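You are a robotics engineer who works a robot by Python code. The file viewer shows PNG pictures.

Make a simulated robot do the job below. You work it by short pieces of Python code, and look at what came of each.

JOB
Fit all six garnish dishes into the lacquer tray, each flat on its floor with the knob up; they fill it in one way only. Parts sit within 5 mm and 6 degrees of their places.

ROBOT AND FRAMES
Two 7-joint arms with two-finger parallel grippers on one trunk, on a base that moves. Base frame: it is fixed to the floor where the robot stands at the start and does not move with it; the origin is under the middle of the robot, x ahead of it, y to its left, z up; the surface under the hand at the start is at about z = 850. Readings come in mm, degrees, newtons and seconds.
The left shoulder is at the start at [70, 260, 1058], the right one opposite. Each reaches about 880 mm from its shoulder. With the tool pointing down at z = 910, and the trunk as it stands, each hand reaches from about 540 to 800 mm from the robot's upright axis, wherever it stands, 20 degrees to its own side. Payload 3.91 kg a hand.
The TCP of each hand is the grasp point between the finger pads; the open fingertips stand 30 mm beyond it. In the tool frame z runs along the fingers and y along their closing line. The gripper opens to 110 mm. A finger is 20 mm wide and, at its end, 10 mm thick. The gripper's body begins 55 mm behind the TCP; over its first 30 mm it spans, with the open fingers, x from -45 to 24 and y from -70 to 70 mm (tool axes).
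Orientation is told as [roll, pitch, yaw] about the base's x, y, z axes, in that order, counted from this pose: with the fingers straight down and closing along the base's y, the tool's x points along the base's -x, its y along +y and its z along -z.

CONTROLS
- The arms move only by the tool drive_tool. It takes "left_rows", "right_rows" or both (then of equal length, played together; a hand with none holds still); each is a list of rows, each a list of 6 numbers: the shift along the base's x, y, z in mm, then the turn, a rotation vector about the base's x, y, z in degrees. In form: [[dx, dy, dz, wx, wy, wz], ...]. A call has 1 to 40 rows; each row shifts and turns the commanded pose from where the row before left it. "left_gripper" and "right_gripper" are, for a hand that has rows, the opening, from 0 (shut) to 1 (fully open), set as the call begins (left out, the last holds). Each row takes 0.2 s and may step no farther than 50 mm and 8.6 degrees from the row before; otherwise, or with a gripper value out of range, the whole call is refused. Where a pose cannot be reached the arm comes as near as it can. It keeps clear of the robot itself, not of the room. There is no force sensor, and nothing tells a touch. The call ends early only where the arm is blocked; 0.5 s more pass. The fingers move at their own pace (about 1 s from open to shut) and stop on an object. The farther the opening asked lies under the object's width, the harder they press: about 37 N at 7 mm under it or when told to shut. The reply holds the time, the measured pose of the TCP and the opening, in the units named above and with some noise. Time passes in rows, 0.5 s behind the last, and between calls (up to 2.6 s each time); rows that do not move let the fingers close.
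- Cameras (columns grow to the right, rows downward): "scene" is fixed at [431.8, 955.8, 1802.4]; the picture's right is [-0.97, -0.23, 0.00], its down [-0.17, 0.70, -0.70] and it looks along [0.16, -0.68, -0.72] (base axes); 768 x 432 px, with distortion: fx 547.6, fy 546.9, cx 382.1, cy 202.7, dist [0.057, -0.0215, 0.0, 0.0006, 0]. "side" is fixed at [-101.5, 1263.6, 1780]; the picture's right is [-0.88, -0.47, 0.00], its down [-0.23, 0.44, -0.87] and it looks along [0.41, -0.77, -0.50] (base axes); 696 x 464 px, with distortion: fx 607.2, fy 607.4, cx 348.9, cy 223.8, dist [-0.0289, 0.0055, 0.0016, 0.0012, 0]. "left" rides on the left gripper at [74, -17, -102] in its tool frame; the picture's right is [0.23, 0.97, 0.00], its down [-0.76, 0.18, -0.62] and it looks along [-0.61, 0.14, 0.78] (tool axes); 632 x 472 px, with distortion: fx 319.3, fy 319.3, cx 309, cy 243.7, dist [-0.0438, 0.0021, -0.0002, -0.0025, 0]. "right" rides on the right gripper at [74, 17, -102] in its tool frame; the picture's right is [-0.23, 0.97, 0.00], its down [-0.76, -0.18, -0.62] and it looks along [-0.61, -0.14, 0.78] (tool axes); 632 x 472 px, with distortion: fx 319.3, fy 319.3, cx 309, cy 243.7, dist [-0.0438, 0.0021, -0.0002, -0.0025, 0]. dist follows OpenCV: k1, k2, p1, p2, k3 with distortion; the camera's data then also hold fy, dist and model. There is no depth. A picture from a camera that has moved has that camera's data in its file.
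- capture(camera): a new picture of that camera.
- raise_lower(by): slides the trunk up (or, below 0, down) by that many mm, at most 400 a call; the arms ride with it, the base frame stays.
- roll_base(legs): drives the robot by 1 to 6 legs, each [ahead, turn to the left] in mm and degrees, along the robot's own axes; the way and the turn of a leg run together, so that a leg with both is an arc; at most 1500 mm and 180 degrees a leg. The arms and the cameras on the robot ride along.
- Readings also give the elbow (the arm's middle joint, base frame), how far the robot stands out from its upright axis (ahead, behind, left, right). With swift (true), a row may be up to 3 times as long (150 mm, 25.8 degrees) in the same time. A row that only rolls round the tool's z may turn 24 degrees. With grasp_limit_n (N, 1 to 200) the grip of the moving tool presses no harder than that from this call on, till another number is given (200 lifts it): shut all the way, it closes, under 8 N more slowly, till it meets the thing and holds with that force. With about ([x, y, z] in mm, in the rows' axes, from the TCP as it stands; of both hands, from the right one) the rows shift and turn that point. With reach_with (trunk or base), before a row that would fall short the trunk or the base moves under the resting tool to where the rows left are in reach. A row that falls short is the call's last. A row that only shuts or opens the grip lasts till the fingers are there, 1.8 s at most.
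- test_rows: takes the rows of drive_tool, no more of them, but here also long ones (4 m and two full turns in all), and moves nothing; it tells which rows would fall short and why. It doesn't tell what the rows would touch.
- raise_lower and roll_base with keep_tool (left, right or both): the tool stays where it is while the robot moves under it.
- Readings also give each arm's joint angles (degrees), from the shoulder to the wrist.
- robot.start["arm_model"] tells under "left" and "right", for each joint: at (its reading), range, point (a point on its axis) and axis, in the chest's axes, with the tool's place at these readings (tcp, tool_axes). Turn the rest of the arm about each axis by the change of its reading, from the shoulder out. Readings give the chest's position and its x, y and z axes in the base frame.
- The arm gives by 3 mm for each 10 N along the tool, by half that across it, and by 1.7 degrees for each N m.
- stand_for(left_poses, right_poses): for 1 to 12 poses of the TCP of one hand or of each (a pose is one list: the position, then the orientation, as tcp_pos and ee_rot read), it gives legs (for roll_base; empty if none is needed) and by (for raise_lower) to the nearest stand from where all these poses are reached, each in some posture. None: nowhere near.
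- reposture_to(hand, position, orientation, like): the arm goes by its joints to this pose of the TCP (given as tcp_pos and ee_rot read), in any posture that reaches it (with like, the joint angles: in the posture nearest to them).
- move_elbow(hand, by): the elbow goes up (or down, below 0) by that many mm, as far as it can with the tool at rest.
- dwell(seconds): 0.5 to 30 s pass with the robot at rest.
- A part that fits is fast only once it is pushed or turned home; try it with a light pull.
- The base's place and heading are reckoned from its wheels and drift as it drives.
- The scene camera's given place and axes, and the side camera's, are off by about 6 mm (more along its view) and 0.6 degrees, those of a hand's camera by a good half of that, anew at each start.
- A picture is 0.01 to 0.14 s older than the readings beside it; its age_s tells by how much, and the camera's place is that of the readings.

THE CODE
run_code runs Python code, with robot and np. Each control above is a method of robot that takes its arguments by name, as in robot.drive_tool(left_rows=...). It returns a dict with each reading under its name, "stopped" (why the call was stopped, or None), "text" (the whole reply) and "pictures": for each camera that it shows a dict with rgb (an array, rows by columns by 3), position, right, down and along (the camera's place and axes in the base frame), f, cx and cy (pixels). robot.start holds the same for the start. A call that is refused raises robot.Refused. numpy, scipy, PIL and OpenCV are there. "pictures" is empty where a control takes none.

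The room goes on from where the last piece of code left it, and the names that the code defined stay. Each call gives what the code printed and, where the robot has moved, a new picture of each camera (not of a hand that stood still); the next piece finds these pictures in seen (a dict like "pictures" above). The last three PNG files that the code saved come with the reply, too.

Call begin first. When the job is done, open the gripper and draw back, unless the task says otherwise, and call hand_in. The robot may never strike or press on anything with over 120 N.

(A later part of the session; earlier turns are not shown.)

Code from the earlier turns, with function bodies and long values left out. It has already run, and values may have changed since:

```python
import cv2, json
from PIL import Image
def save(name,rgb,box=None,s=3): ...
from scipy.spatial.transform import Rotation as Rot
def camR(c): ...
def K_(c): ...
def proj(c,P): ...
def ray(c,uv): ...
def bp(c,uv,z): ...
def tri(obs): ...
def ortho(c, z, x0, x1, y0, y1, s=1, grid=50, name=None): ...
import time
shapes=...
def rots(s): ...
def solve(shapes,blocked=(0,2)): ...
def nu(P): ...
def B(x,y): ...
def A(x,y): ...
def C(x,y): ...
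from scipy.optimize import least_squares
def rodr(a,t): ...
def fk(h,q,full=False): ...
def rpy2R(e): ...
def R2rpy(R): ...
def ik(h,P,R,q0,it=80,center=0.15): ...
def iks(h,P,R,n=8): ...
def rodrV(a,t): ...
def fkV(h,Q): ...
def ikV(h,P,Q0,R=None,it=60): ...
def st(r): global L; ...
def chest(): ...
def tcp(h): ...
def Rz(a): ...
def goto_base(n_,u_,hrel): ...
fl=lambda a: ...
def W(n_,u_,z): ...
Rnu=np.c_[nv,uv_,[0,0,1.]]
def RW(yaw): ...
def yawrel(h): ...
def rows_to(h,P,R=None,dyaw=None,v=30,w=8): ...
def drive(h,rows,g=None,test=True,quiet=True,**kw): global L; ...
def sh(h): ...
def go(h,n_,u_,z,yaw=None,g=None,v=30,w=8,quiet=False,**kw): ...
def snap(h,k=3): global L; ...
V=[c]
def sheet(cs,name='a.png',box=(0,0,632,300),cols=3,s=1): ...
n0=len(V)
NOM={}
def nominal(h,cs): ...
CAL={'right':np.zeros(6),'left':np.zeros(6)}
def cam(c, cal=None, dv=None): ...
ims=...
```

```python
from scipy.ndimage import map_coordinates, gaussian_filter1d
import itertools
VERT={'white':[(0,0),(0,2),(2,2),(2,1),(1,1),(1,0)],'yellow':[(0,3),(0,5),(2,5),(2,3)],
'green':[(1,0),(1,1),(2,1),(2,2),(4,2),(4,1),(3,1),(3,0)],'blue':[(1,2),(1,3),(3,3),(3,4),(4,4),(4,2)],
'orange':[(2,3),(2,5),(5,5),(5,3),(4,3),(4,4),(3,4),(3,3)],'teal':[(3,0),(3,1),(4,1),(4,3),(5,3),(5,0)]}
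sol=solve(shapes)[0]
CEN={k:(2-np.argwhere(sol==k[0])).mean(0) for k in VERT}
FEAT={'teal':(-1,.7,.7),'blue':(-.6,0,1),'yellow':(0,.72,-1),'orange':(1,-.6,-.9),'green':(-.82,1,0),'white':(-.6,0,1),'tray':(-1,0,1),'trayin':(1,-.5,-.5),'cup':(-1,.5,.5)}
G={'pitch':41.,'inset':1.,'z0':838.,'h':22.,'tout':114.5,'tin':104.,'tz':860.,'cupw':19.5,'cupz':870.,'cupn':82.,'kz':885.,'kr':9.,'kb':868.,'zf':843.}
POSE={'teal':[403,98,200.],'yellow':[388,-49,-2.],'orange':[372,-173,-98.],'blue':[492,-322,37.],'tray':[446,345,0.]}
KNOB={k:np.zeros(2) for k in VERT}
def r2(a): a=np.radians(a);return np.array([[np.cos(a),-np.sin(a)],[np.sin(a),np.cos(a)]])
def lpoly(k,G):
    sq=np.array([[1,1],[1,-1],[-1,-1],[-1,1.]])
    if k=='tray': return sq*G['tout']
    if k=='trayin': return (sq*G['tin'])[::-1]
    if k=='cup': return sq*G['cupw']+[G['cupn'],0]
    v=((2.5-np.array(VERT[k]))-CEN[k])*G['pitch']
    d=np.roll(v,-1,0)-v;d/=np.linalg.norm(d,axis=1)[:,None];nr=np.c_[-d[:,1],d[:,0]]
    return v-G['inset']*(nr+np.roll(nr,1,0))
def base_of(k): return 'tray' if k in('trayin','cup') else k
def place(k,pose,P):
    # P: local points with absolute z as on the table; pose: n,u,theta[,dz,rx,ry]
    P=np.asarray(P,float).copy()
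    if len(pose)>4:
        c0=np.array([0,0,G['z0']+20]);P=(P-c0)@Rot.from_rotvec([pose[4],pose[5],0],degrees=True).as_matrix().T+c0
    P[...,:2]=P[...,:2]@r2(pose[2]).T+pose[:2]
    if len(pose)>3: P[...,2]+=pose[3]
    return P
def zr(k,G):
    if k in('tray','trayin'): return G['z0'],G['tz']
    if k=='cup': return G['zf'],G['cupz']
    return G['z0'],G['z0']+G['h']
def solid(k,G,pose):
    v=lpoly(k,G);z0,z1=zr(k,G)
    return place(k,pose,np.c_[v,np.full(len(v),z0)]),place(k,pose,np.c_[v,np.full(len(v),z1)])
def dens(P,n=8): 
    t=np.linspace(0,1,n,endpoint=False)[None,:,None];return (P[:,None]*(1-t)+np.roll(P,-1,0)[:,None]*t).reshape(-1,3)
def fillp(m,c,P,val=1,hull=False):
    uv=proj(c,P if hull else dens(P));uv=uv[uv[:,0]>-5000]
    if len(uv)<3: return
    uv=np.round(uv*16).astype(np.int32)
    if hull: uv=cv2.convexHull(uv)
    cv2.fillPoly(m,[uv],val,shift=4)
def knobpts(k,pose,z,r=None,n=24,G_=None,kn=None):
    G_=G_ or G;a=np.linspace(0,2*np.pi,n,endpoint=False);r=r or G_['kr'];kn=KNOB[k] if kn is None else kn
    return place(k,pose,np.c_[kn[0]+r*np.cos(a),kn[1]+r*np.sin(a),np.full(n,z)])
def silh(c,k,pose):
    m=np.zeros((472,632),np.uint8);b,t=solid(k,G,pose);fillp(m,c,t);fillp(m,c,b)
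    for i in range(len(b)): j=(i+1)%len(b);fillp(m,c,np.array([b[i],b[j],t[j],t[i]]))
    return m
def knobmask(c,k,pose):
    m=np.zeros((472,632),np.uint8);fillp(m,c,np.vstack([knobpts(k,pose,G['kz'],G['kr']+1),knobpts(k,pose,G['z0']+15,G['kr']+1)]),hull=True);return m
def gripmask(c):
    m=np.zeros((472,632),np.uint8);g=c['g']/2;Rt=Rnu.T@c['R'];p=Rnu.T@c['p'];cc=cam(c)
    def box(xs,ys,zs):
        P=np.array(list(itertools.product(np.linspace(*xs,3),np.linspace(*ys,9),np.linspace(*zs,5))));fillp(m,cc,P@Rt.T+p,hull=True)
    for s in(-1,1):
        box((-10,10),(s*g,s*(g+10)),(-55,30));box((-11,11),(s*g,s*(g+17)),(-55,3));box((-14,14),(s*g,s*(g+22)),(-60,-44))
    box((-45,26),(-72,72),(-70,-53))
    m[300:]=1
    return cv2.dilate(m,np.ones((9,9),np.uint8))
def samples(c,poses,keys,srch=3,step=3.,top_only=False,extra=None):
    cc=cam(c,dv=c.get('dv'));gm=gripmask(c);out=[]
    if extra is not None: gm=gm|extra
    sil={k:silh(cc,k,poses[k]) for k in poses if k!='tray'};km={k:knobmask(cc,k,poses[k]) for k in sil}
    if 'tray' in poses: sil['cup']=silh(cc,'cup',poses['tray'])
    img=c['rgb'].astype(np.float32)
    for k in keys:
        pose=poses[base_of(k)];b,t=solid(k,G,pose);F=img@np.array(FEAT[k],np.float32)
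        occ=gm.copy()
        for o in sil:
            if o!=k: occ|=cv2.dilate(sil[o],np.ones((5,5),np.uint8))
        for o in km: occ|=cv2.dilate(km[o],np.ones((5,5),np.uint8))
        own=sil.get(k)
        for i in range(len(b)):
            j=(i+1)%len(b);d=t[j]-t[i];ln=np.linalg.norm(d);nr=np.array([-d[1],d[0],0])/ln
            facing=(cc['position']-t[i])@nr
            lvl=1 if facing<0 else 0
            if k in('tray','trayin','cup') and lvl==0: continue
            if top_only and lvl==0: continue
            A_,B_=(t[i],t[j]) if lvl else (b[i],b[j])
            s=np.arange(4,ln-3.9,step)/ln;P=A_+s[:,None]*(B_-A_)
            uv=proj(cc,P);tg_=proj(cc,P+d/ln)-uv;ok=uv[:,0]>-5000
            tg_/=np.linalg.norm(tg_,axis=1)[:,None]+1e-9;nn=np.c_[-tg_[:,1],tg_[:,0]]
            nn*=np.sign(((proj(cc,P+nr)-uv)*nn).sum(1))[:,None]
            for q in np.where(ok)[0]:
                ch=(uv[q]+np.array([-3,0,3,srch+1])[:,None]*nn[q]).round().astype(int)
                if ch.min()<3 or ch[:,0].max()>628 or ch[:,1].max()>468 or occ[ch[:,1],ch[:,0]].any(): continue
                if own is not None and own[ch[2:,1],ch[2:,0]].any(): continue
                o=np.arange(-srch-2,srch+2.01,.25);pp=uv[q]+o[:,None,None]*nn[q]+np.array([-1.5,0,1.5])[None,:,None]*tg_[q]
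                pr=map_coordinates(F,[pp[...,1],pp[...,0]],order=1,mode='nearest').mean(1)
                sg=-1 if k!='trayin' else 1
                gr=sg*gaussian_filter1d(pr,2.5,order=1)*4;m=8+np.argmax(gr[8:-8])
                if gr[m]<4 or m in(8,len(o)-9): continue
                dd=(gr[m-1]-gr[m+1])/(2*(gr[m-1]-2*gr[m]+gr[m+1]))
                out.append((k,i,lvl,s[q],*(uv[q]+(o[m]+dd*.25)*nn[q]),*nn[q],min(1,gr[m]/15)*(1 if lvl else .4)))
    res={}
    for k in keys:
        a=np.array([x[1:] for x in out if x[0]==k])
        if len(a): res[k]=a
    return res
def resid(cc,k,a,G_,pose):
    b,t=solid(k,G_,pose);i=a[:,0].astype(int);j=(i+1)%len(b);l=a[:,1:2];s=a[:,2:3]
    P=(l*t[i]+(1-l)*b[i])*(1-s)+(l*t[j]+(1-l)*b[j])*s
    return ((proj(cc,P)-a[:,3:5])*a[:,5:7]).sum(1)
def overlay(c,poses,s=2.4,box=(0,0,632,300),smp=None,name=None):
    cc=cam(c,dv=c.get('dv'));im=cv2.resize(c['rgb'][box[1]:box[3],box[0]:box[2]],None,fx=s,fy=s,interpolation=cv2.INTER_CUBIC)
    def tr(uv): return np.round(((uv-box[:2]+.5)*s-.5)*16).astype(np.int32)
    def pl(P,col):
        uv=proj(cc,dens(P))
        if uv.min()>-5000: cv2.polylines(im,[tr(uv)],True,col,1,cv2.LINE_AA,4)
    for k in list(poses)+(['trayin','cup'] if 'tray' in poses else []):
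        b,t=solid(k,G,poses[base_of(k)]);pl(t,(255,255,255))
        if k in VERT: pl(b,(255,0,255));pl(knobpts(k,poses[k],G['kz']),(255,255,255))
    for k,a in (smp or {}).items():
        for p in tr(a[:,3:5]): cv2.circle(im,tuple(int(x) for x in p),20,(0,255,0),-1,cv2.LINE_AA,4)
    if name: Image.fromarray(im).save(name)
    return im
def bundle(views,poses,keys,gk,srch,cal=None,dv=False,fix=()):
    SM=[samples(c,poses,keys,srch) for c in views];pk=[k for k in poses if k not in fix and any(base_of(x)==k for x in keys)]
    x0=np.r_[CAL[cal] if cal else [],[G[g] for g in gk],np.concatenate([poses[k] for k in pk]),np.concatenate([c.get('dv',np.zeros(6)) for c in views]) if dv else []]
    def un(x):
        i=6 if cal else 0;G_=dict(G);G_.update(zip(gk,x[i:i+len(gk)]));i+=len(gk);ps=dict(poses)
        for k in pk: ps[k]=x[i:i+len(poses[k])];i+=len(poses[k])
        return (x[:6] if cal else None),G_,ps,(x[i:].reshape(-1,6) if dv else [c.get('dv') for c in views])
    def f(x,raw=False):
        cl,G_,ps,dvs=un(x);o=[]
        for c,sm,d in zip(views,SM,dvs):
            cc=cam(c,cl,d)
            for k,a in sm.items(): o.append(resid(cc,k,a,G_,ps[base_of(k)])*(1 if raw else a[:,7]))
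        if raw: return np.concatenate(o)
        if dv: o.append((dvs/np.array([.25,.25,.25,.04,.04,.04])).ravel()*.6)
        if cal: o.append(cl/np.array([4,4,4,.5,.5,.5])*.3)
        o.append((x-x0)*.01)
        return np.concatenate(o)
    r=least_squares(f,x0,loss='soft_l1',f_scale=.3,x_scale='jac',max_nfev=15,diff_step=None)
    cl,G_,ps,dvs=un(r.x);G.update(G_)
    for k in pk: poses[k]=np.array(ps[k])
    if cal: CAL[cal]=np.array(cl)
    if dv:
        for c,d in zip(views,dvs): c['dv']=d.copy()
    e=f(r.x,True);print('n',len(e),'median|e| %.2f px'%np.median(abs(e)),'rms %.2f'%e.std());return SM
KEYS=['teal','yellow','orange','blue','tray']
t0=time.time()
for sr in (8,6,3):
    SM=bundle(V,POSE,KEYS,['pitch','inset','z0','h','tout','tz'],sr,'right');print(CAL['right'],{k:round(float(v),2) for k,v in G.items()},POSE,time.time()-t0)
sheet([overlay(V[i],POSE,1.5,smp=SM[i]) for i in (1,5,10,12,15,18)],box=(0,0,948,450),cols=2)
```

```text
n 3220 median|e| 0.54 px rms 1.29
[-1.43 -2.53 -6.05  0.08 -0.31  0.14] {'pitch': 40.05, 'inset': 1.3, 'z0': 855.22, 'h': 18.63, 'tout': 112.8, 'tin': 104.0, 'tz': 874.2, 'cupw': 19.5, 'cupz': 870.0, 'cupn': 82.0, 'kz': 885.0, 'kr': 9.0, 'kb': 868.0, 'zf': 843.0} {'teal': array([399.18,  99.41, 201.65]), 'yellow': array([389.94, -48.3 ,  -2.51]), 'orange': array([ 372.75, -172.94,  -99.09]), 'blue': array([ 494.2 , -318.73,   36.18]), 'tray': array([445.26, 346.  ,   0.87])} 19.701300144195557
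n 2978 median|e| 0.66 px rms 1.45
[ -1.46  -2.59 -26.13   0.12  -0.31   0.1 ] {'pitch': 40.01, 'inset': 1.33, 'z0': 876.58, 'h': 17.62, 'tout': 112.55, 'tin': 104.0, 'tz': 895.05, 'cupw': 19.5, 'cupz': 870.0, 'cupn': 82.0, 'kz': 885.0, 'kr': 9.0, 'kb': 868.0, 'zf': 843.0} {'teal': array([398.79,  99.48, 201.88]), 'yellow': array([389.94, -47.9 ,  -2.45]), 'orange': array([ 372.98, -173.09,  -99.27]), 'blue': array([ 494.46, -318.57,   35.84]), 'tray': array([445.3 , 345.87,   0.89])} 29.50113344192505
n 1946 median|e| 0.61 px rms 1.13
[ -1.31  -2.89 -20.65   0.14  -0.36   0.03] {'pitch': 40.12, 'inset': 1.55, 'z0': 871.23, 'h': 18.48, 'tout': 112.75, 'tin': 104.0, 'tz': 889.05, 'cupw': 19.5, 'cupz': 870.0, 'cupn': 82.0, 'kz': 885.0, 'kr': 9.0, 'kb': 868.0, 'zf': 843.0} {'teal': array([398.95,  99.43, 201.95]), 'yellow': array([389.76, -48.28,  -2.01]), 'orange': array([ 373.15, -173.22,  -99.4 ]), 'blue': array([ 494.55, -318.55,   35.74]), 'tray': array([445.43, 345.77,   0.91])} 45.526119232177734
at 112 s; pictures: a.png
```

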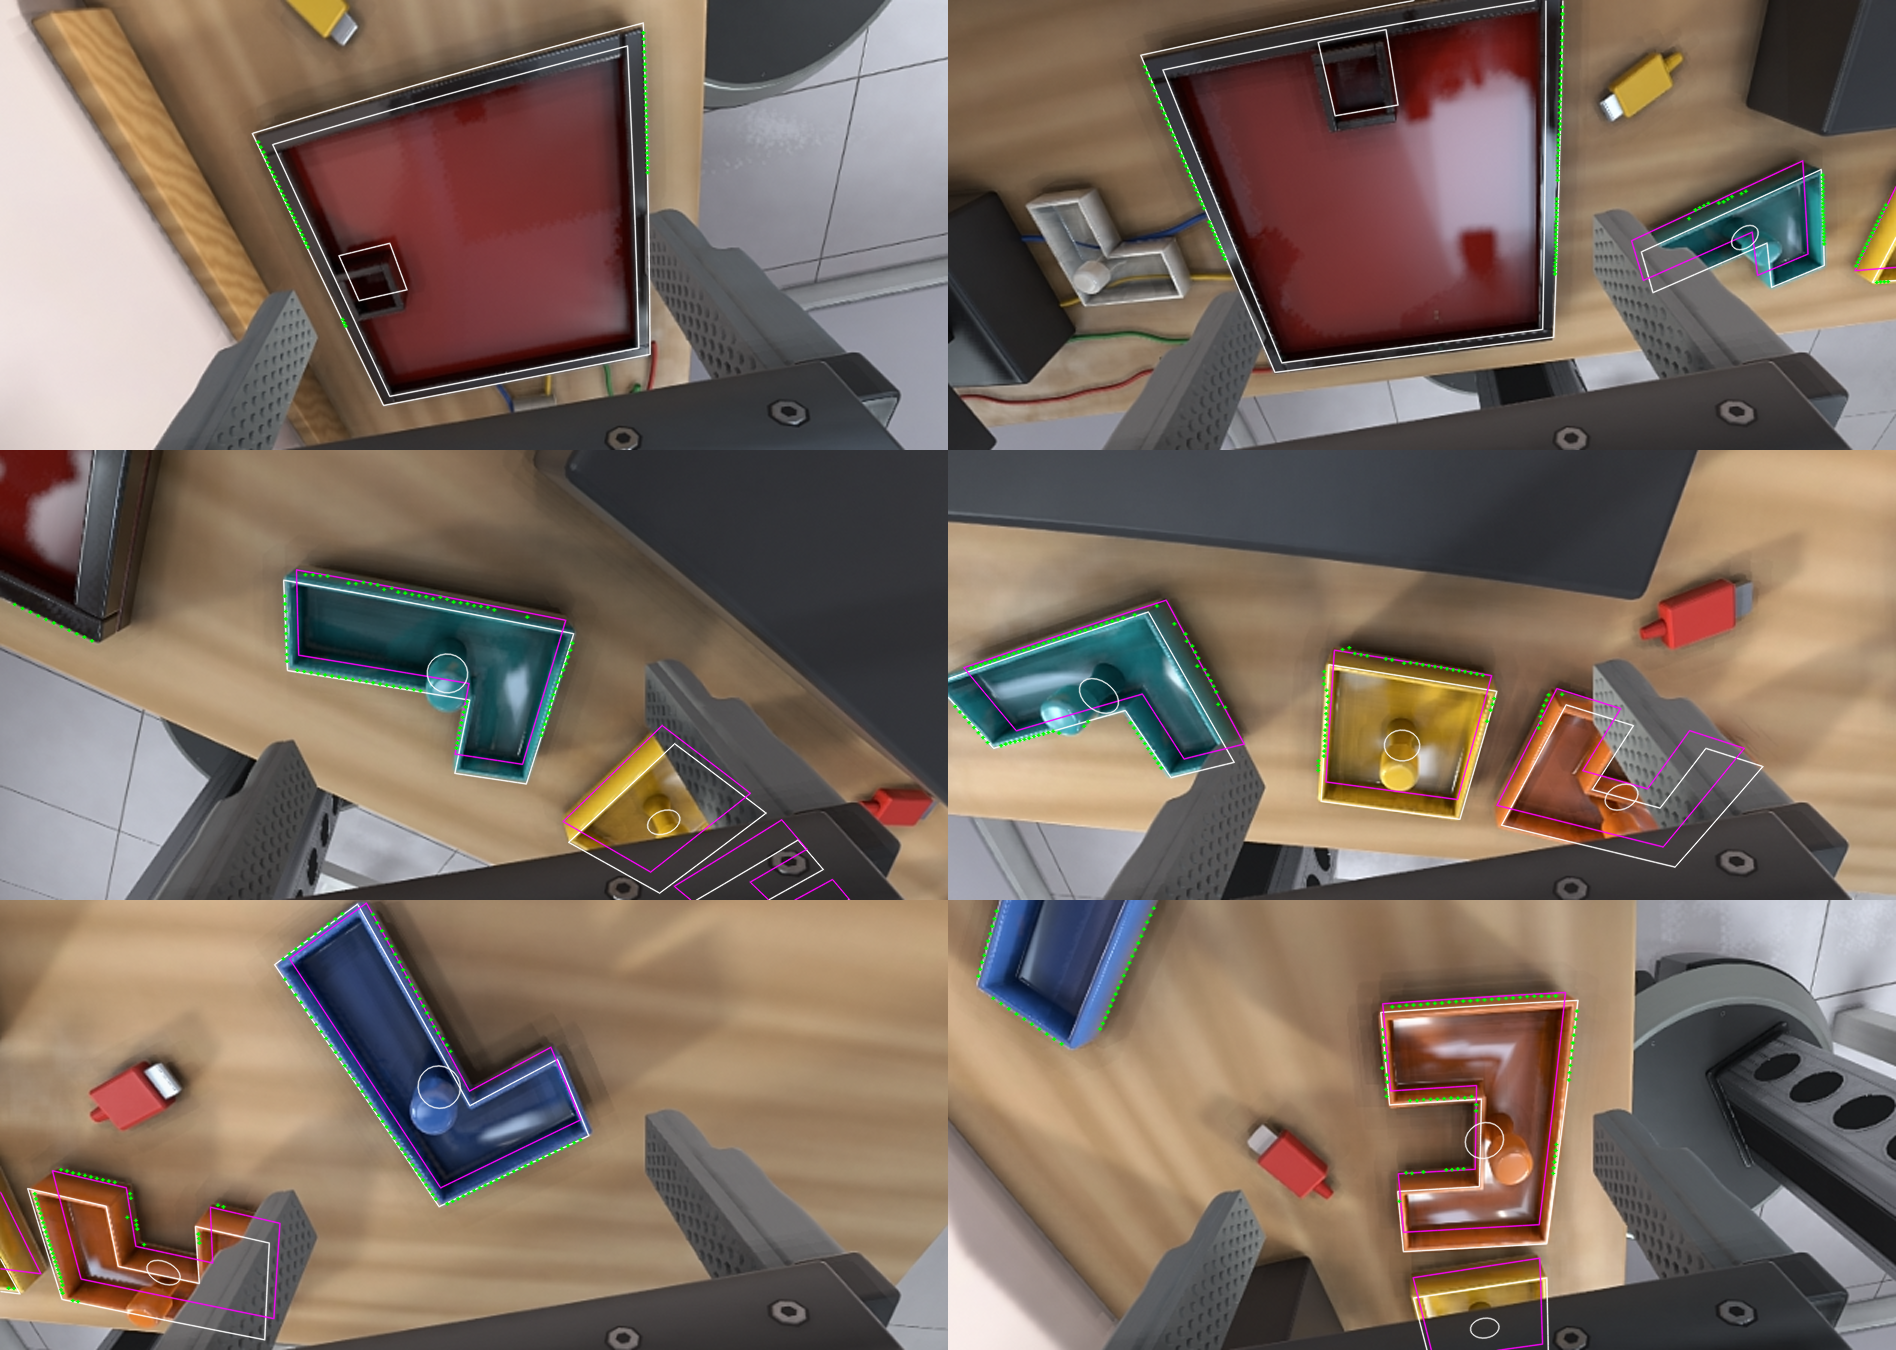

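```python
dz=CAL['right'][2];CAL['right'][2]=0
for k in('z0','tz'):G[k]+=dz
c=V[15];cc=cam(c);Rt=Rnu.T@c['R'];p=Rnu.T@c['p']
im=c['rgb'].copy();m=gripmask(c);im[m>0]=(im[m>0]*.6+[100,0,0]).astype(np.uint8)
Image.fromarray(im).resize((1264,944)).save('a.png')
mean=np.median([v['rgb'] for v in V],0).astype(np.uint8)
def zoomgrid(rgb,box,s,pts=()):
    im=cv2.resize(rgb[box[1]:box[3],box[0]:box[2]],None,fx=s,fy=s,interpolation=cv2.INTER_CUBIC)
    for q in pts: cv2.drawMarker(im,tuple(int(round(x)) for x in (np.array(q)-box[:2]+.5)*s-.5),(255,0,0),cv2.MARKER_CROSS,12,1)
    return im
tips=np.array([[x,y,30] for y in(-55,55) for x in(10,-10)],float);uvt=proj(cc,tips@Rt.T+p);print(uvt)
Image.fromarray(np.hstack([zoomgrid(mean,(160,175,230,255),10,uvt),zoomgrid(mean,(410,125,480,205),10,uvt)])).save('b.png')
```

```text
[[194.52 196.52]
 [211.63 229.72]
 [432.03 146.52]
 [431.78 186.84]]
at 112 s; pictures: a.png, b.png
```

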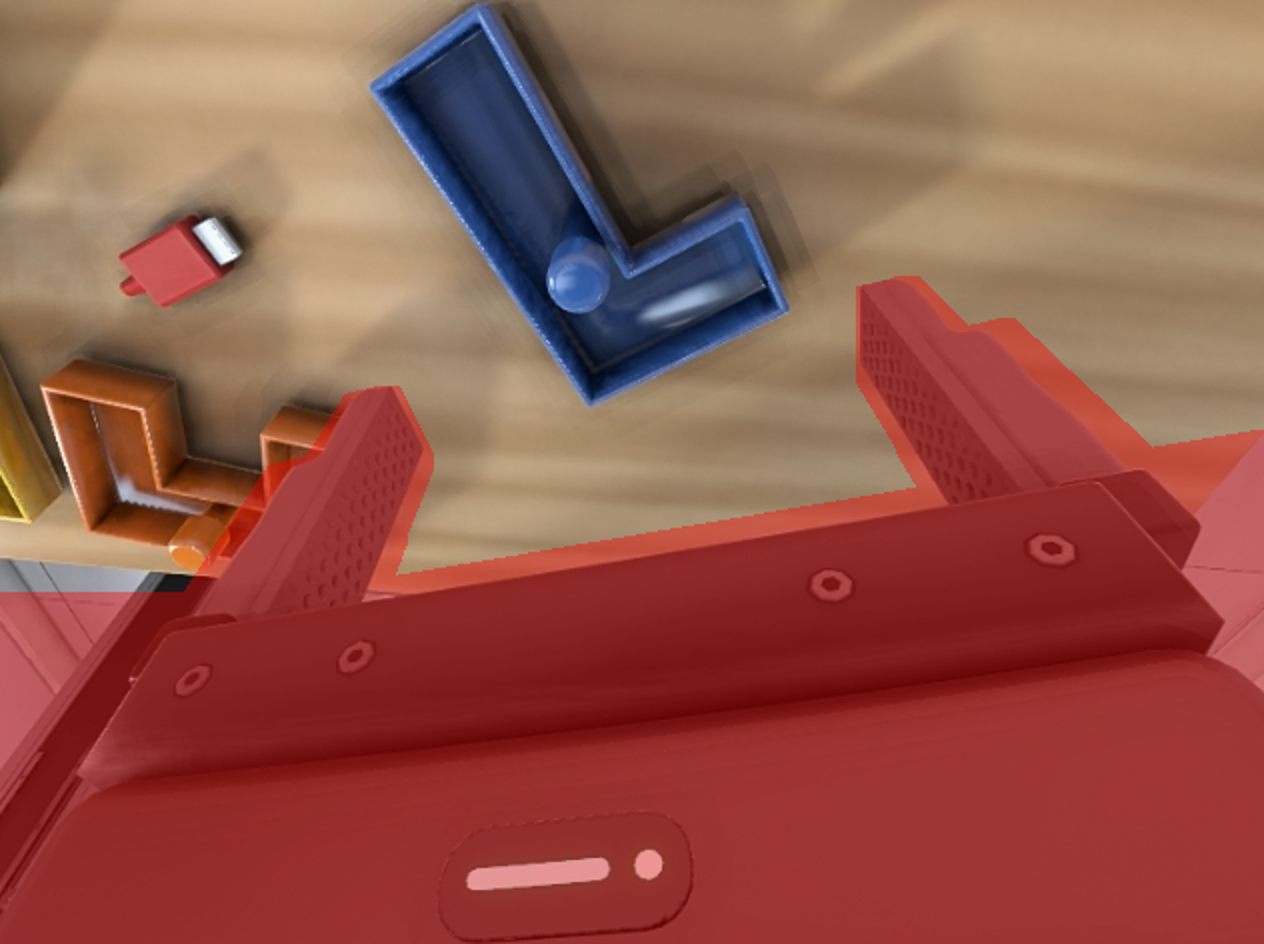

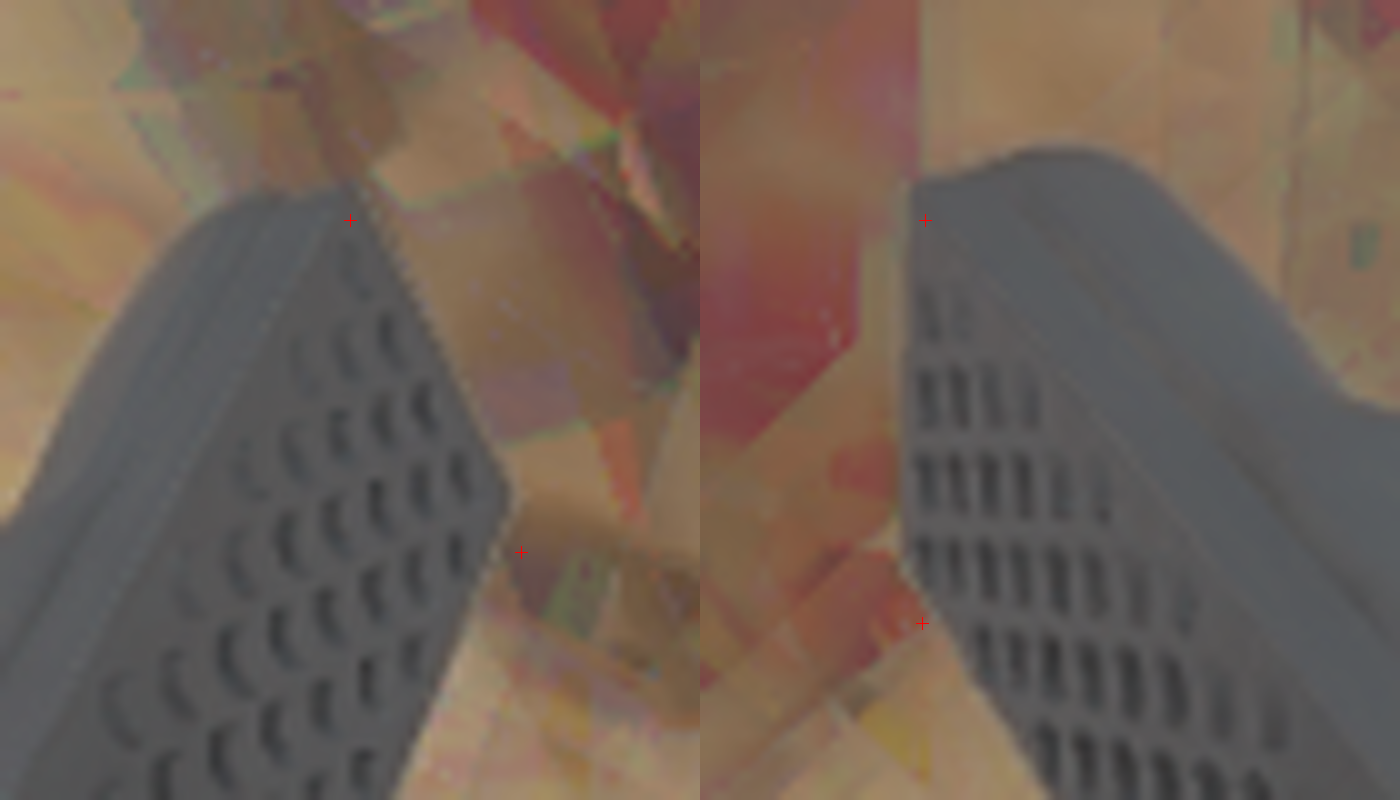

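```python
def gotilt(h,n_,u_,z,yaw,tx,ty,**kw):
    Rt=RW(yaw)@Rot.from_rotvec([tx,ty,0],degrees=True).as_matrix()
    return drive(h,rows_to(h,W(n_,u_,z),Rt),quiet=False,**kw)
n1=len(V)
for a in [(400,90,985,90,0,-22),(400,70,985,90,0,15),(385,80,985,90,14,0),(420,80,985,90,-14,0),(440,330,1040,90,0,-22)]:
    try:
        gotilt('right',*a);V.append(snap('right'))
    except RuntimeError as e: print(a,e)
gotilt('right',430,250,1030,90,0,0)
sheet(V[n1:])
```

```text
right nu [396.7  90.5 984.3] rp [-0.3, -21.5] yaw 90.0 g 109.8 q [  70.   67. -108.  127.  -41.  -23.   73.] elb [ 417.9 -225.3 1327.6]
right nu [399.9  70.7 986.2] rp [-0.2, 14.8] yaw 89.8 g 109.8 q [  86.   38. -123.  123.  -76.  -16.  113.] elb [ 495.2  -43.3 1356.5]
right nu [385.2  80.6 984. ] rp [-13.6, 0.1] yaw 89.8 g 109.8 q [  82.   41. -124.  136.  -73.  -44.  122.] elb [ 490.   -64.7 1335.5]
right nu [422.4  79.2 985.7] rp [14.0, -0.4] yaw 90.2 g 109.8 q [  84.   51. -117.  114.  -63.   -1.   87.] elb [ 474.9 -127.5 1354.4]
right nu [ 439.4  330.  1040.4] rp [0.1, -21.8] yaw 90.1 g 109.8 q [  85.   30. -106.  108.  -51.  -14.  100.] elb [ 497.6   15.8 1358.8]
right nu [ 429.9  248.6 1029.1] rp [0.2, -0.1] yaw 90.1 g 109.8 q [  89.   26. -111.  109.  -69.   -8.  110.] elb [ 494.8   40.2 1382.4]
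at 129 s; pictures: scene, right, side, a.png
```

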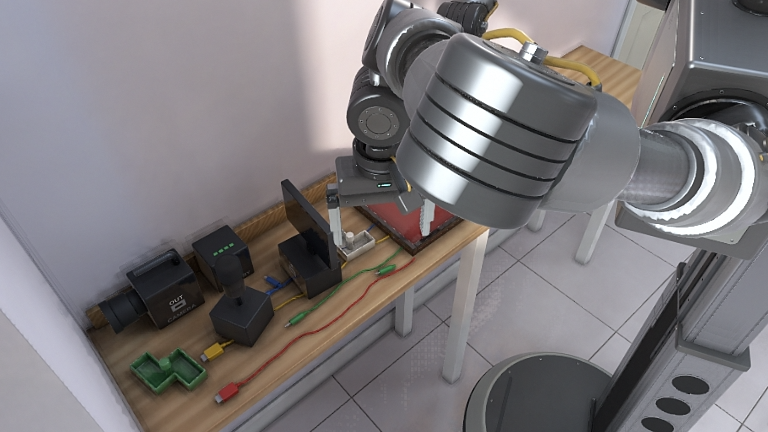

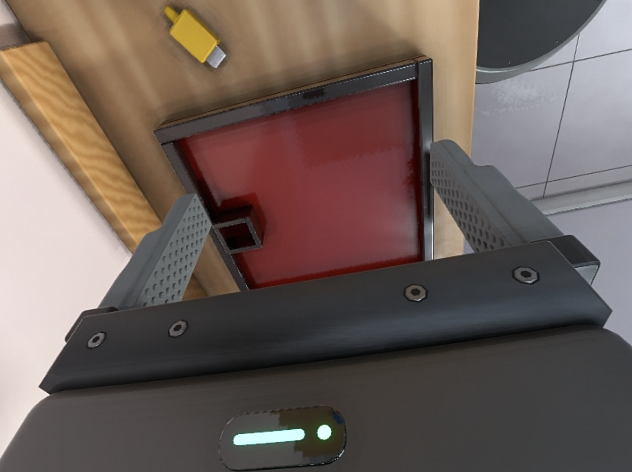

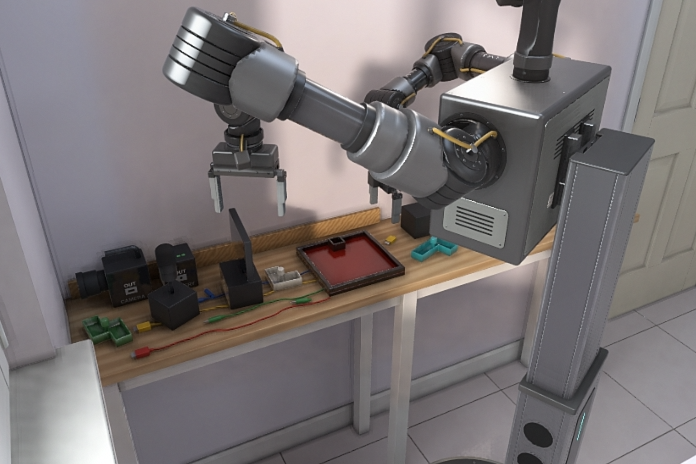

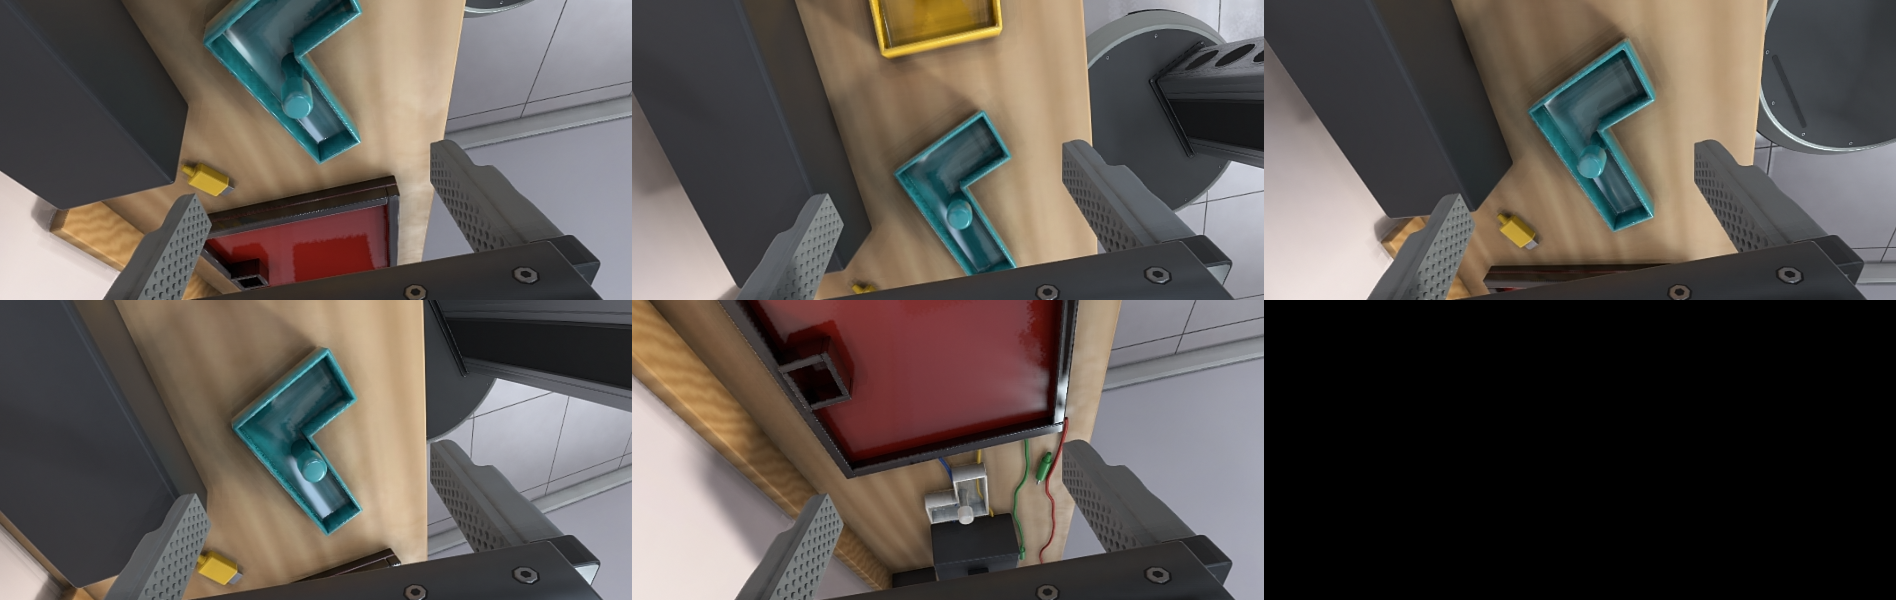

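```python
TIPS={'right':np.array([(194.5,192.7),(210.8,223.8),(430.5,142.9),(429.5,181)])}
def tipres(h,cl,w=9.7):
    c=dict(V[0]);c['hand']=h;c['p']=np.zeros(3);c['R']=Rnu.copy()
    return proj(cam(c,cl),np.array([[x,y,30] for y in(-55,55) for x in(w,-w)],float))-TIPS[h]
def bundle(views,poses,keys,gk,srch,cal=None,dv=False,fix=(),top=True,wt=1.,verb=True,dvs_=(.25,.25,.25,.04,.04,.04)):
    SM=[samples(c,poses,keys,srch,top_only=top) for c in views];pk=[k for k in poses if k not in fix and any(base_of(x)==k for x in keys)]
    x0=np.r_[CAL[cal] if cal else [],[G[g] for g in gk],np.concatenate([poses[k] for k in pk]) if pk else [],np.concatenate([c.get('dv',np.zeros(6)) for c in views]) if dv else []]
    def un(x):
        i=6 if cal else 0;G_=dict(G);G_.update(zip(gk,x[i:i+len(gk)]));i+=len(gk);ps=dict(poses)
        for k in pk: ps[k]=x[i:i+len(poses[k])];i+=len(poses[k])
        return (x[:6] if cal else None),G_,ps,(x[i:].reshape(-1,6) if dv else [c.get('dv') for c in views])
    def fv(x,raw=False,only=None):
        cl,G_,ps,dvs=un(x);o=[]
        for ii,(c,sm,d) in enumerate(zip(views,SM,dvs)):
            cc=cam(c,cl,d)
            for k,a in sm.items(): o.append(resid(cc,k,a,G_,ps[base_of(k)])*(1 if raw else a[:,7]))
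        return np.concatenate(o)
    vid=np.concatenate([np.full(len(a),i) for i,sm in enumerate(SM) for a in sm.values()])
    def pri(x):
        cl,G_,ps,dvs=un(x);o=[(x-x0)*.02]
        if dv: o.append((dvs/np.array(dvs_)).ravel()*1.)
        if cal:
            o.append(cl/np.array([4,4,4,.5,.5,.5]))
            if cal in TIPS: o.append(tipres(cal,cl).ravel()*wt)
        return np.concatenate(o)
    x=x0.copy();ng=len(x)-(6*len(views) if dv else 0)
    for it in range(7):
        e=fv(x);ep=pri(x)
        if it in(0,2):
            J=np.zeros((len(e),len(x)));I=np.eye(len(x))*1e-3
            for i in range(ng): J[:,i]=(fv(x+I[i])-e)*1e3
            if dv:
                for i in range(6):
                    J[np.arange(len(e)),ng+vid*6+i]=(fv(x+I[ng+i::6].sum(0))-e)*1e3
            Jp=np.array([(pri(x+I[i])-ep)*1e3 for i in range(len(x))]).T
        sc_=max(.35,1.5*np.median(abs(e)));w=1/(1+(e/sc_)**2)
        x=x-np.linalg.solve(J.T@(J*w[:,None])+Jp.T@Jp,J.T@(w*e)+Jp.T@ep)
    cl,G_,ps,dvs=un(x);G.update(G_)
    for k in pk: poses[k]=np.array(ps[k])
    if cal: CAL[cal]=np.array(cl)
    if dv:
        for c,d in zip(views,dvs): c['dv']=d.copy()
    e=fv(x,True)
    if verb: print('n',len(e),'median|e| %.2f px'%np.median(abs(e)),'rms %.2f'%e.std())
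    return SM
def pG(): print({k:round(float(v),2) for k,v in G.items()})
CAL['right']=np.zeros(6);G.update(z0=838,h=22,tz=860,pitch=41,inset=1,tout=114.5)
for sr in (8,6,4):
    SM=bundle(V,POSE,KEYS,['pitch','inset','h','tout','tz'],sr,'right');print(CAL['right'],tipres('right',CAL['right']).ravel());pG()
print(POSE)
for i,(c,sm) in enumerate(zip(V,SM)):
    cc=cam(c,dv=c.get('dv'));s=''
    for k,a in sm.items():
        e=resid(cc,k,a,G,POSE[k]);s+=' '+k+str([round(float(np.median(e[a[:,0]==j])),1) for j in np.unique(a[:,0])])
    print(i,s)
```

```text
n 3115 median|e| 0.50 px rms 1.00
[-2.12 -2.88 -4.04 -0.   -0.31  0.03] [ 2.26 -0.49  2.13  0.45 -1.05 -0.16 -0.01  0.51]
{'pitch': 39.99, 'inset': 1.02, 'z0': 838.0, 'h': 33.84, 'tout': 112.47, 'tin': 104.0, 'tz': 872.94, 'cupw': 19.5, 'cupz': 870.0, 'cupn': 82.0, 'kz': 885.0, 'kr': 9.0, 'kb': 868.0, 'zf': 843.0}
n 2781 median|e| 0.53 px rms 1.07
[-2.35 -3.09 -4.08 -0.03 -0.33  0.02] [ 2.31 -0.84  2.19  0.17 -0.8  -0.63  0.23  0.1 ]
{'pitch': 39.84, 'inset': 0.82, 'z0': 838.0, 'h': 34.04, 'tout': 112.26, 'tin': 104.0, 'tz': 873.5, 'cupw': 19.5, 'cupz': 870.0, 'cupn': 82.0, 'kz': 885.0, 'kr': 9.0, 'kb': 868.0, 'zf': 843.0}
n 2772 median|e| 0.49 px rms 0.98
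[-2.45 -3.15 -4.07 -0.05 -0.33  0.  ] [ 2.32 -0.93  2.21  0.1  -0.69 -0.82  0.34 -0.06]
{'pitch': 39.84, 'inset': 0.79, 'z0': 838.0, 'h': 34.06, 'tout': 112.2, 'tin': 104.0, 'tz': 873.59, 'cupw': 19.5, 'cupz': 870.0, 'cupn': 82.0, 'kz': 885.0, 'kr': 9.0, 'kb': 868.0, 'zf': 843.0}
{'teal': array([399.13,  99.54, 201.6 ]), 'yellow': array([390.12, -49.  ,  -1.43]), 'orange': array([ 373.77, -172.74,  -98.99]), 'blue': array([ 494.22, -318.77,   36.12]), 'tray': array([445.3 , 346.16,   0.72])}
0  teal[-0.5, 0.1] tray[0.2, 0.2]
1  tray[0.5, 0.3]
2  tray[-0.9, 1.5]
3  tray[-0.1, -1.4, -0.6, 0.3]
4  tray[0.1, -1.3, -0.2, 0.7]
5  teal[-2.0, -0.2] yellow[-0.5] tray[0.1, -0.8, -0.3]
6  tray[1.4, 0.1, -0.3, -0.1]
7  tray[0.0, 0.1, 0.3]
8  tray[0.1, 0.3, 0.2]
9  teal[-0.8, -1.2, 0.7]
10  teal[0.3, 0.1, 0.3, 0.1] tray[0.6]
11  teal[-0.3, -0.1] yellow[2.4, 0.7] orange[-0.6]
12  teal[-0.4, -1.5, -0.4, -1.4] yellow[2.8, 0.2, -0.6]
13  yellow[-0.3, 0.2] orange[0.0, 0.5, -0.8]
14  orange[0.4, -2.6] blue[-1.7, -0.0, 0.4, -0.0]
15  yellow[2.0] orange[0.3, 3.5, 3.3] blue[-0.1, -1.5, -0.4, 0.7]
16  blue[0.5, 0.6, -0.7]
17  orange[0.2] blue[-0.1, 0.2, -0.5, -0.5, -0.4]
18  orange[1.8, 1.3, 3.2, 2.0] blue[-1.6, -0.1]
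19  yellow[0.8, -1.1, 0.8] orange[-3.9, 0.1, 3.1]
20  teal[1.2, 1.1, -0.0, -1.4]
21  teal[-0.5, -0.7, 0.5] tray[1.2, -0.6]
22  teal[-0.8, 0.6, 0.5] yellow[0.6, -1.3]
23  teal[1.5, 1.1, 0.2]
24  teal[1.0, -0.1, 0.7, -0.4, -1.1]
25  tray[-1.4, 0.3, -1.0]
at 129 s; pictures: none, as the robot has not moved
```

```python
G['z0']+=G['h']-22;G['h']=22;G['kz']=897;G['cupz']=883;G['zf']=857
overlay(V[18],POSE,6,(260,40,450,250),SM[18],'a.png')
overlay(V[12],POSE,6,(230,110,400,270),SM[12],'b.png')
overlay(V[2],POSE,3,(80,0,520,300),SM[2],'c.png');
```

```text
at 129 s; pictures: a.png, b.png, c.png
```

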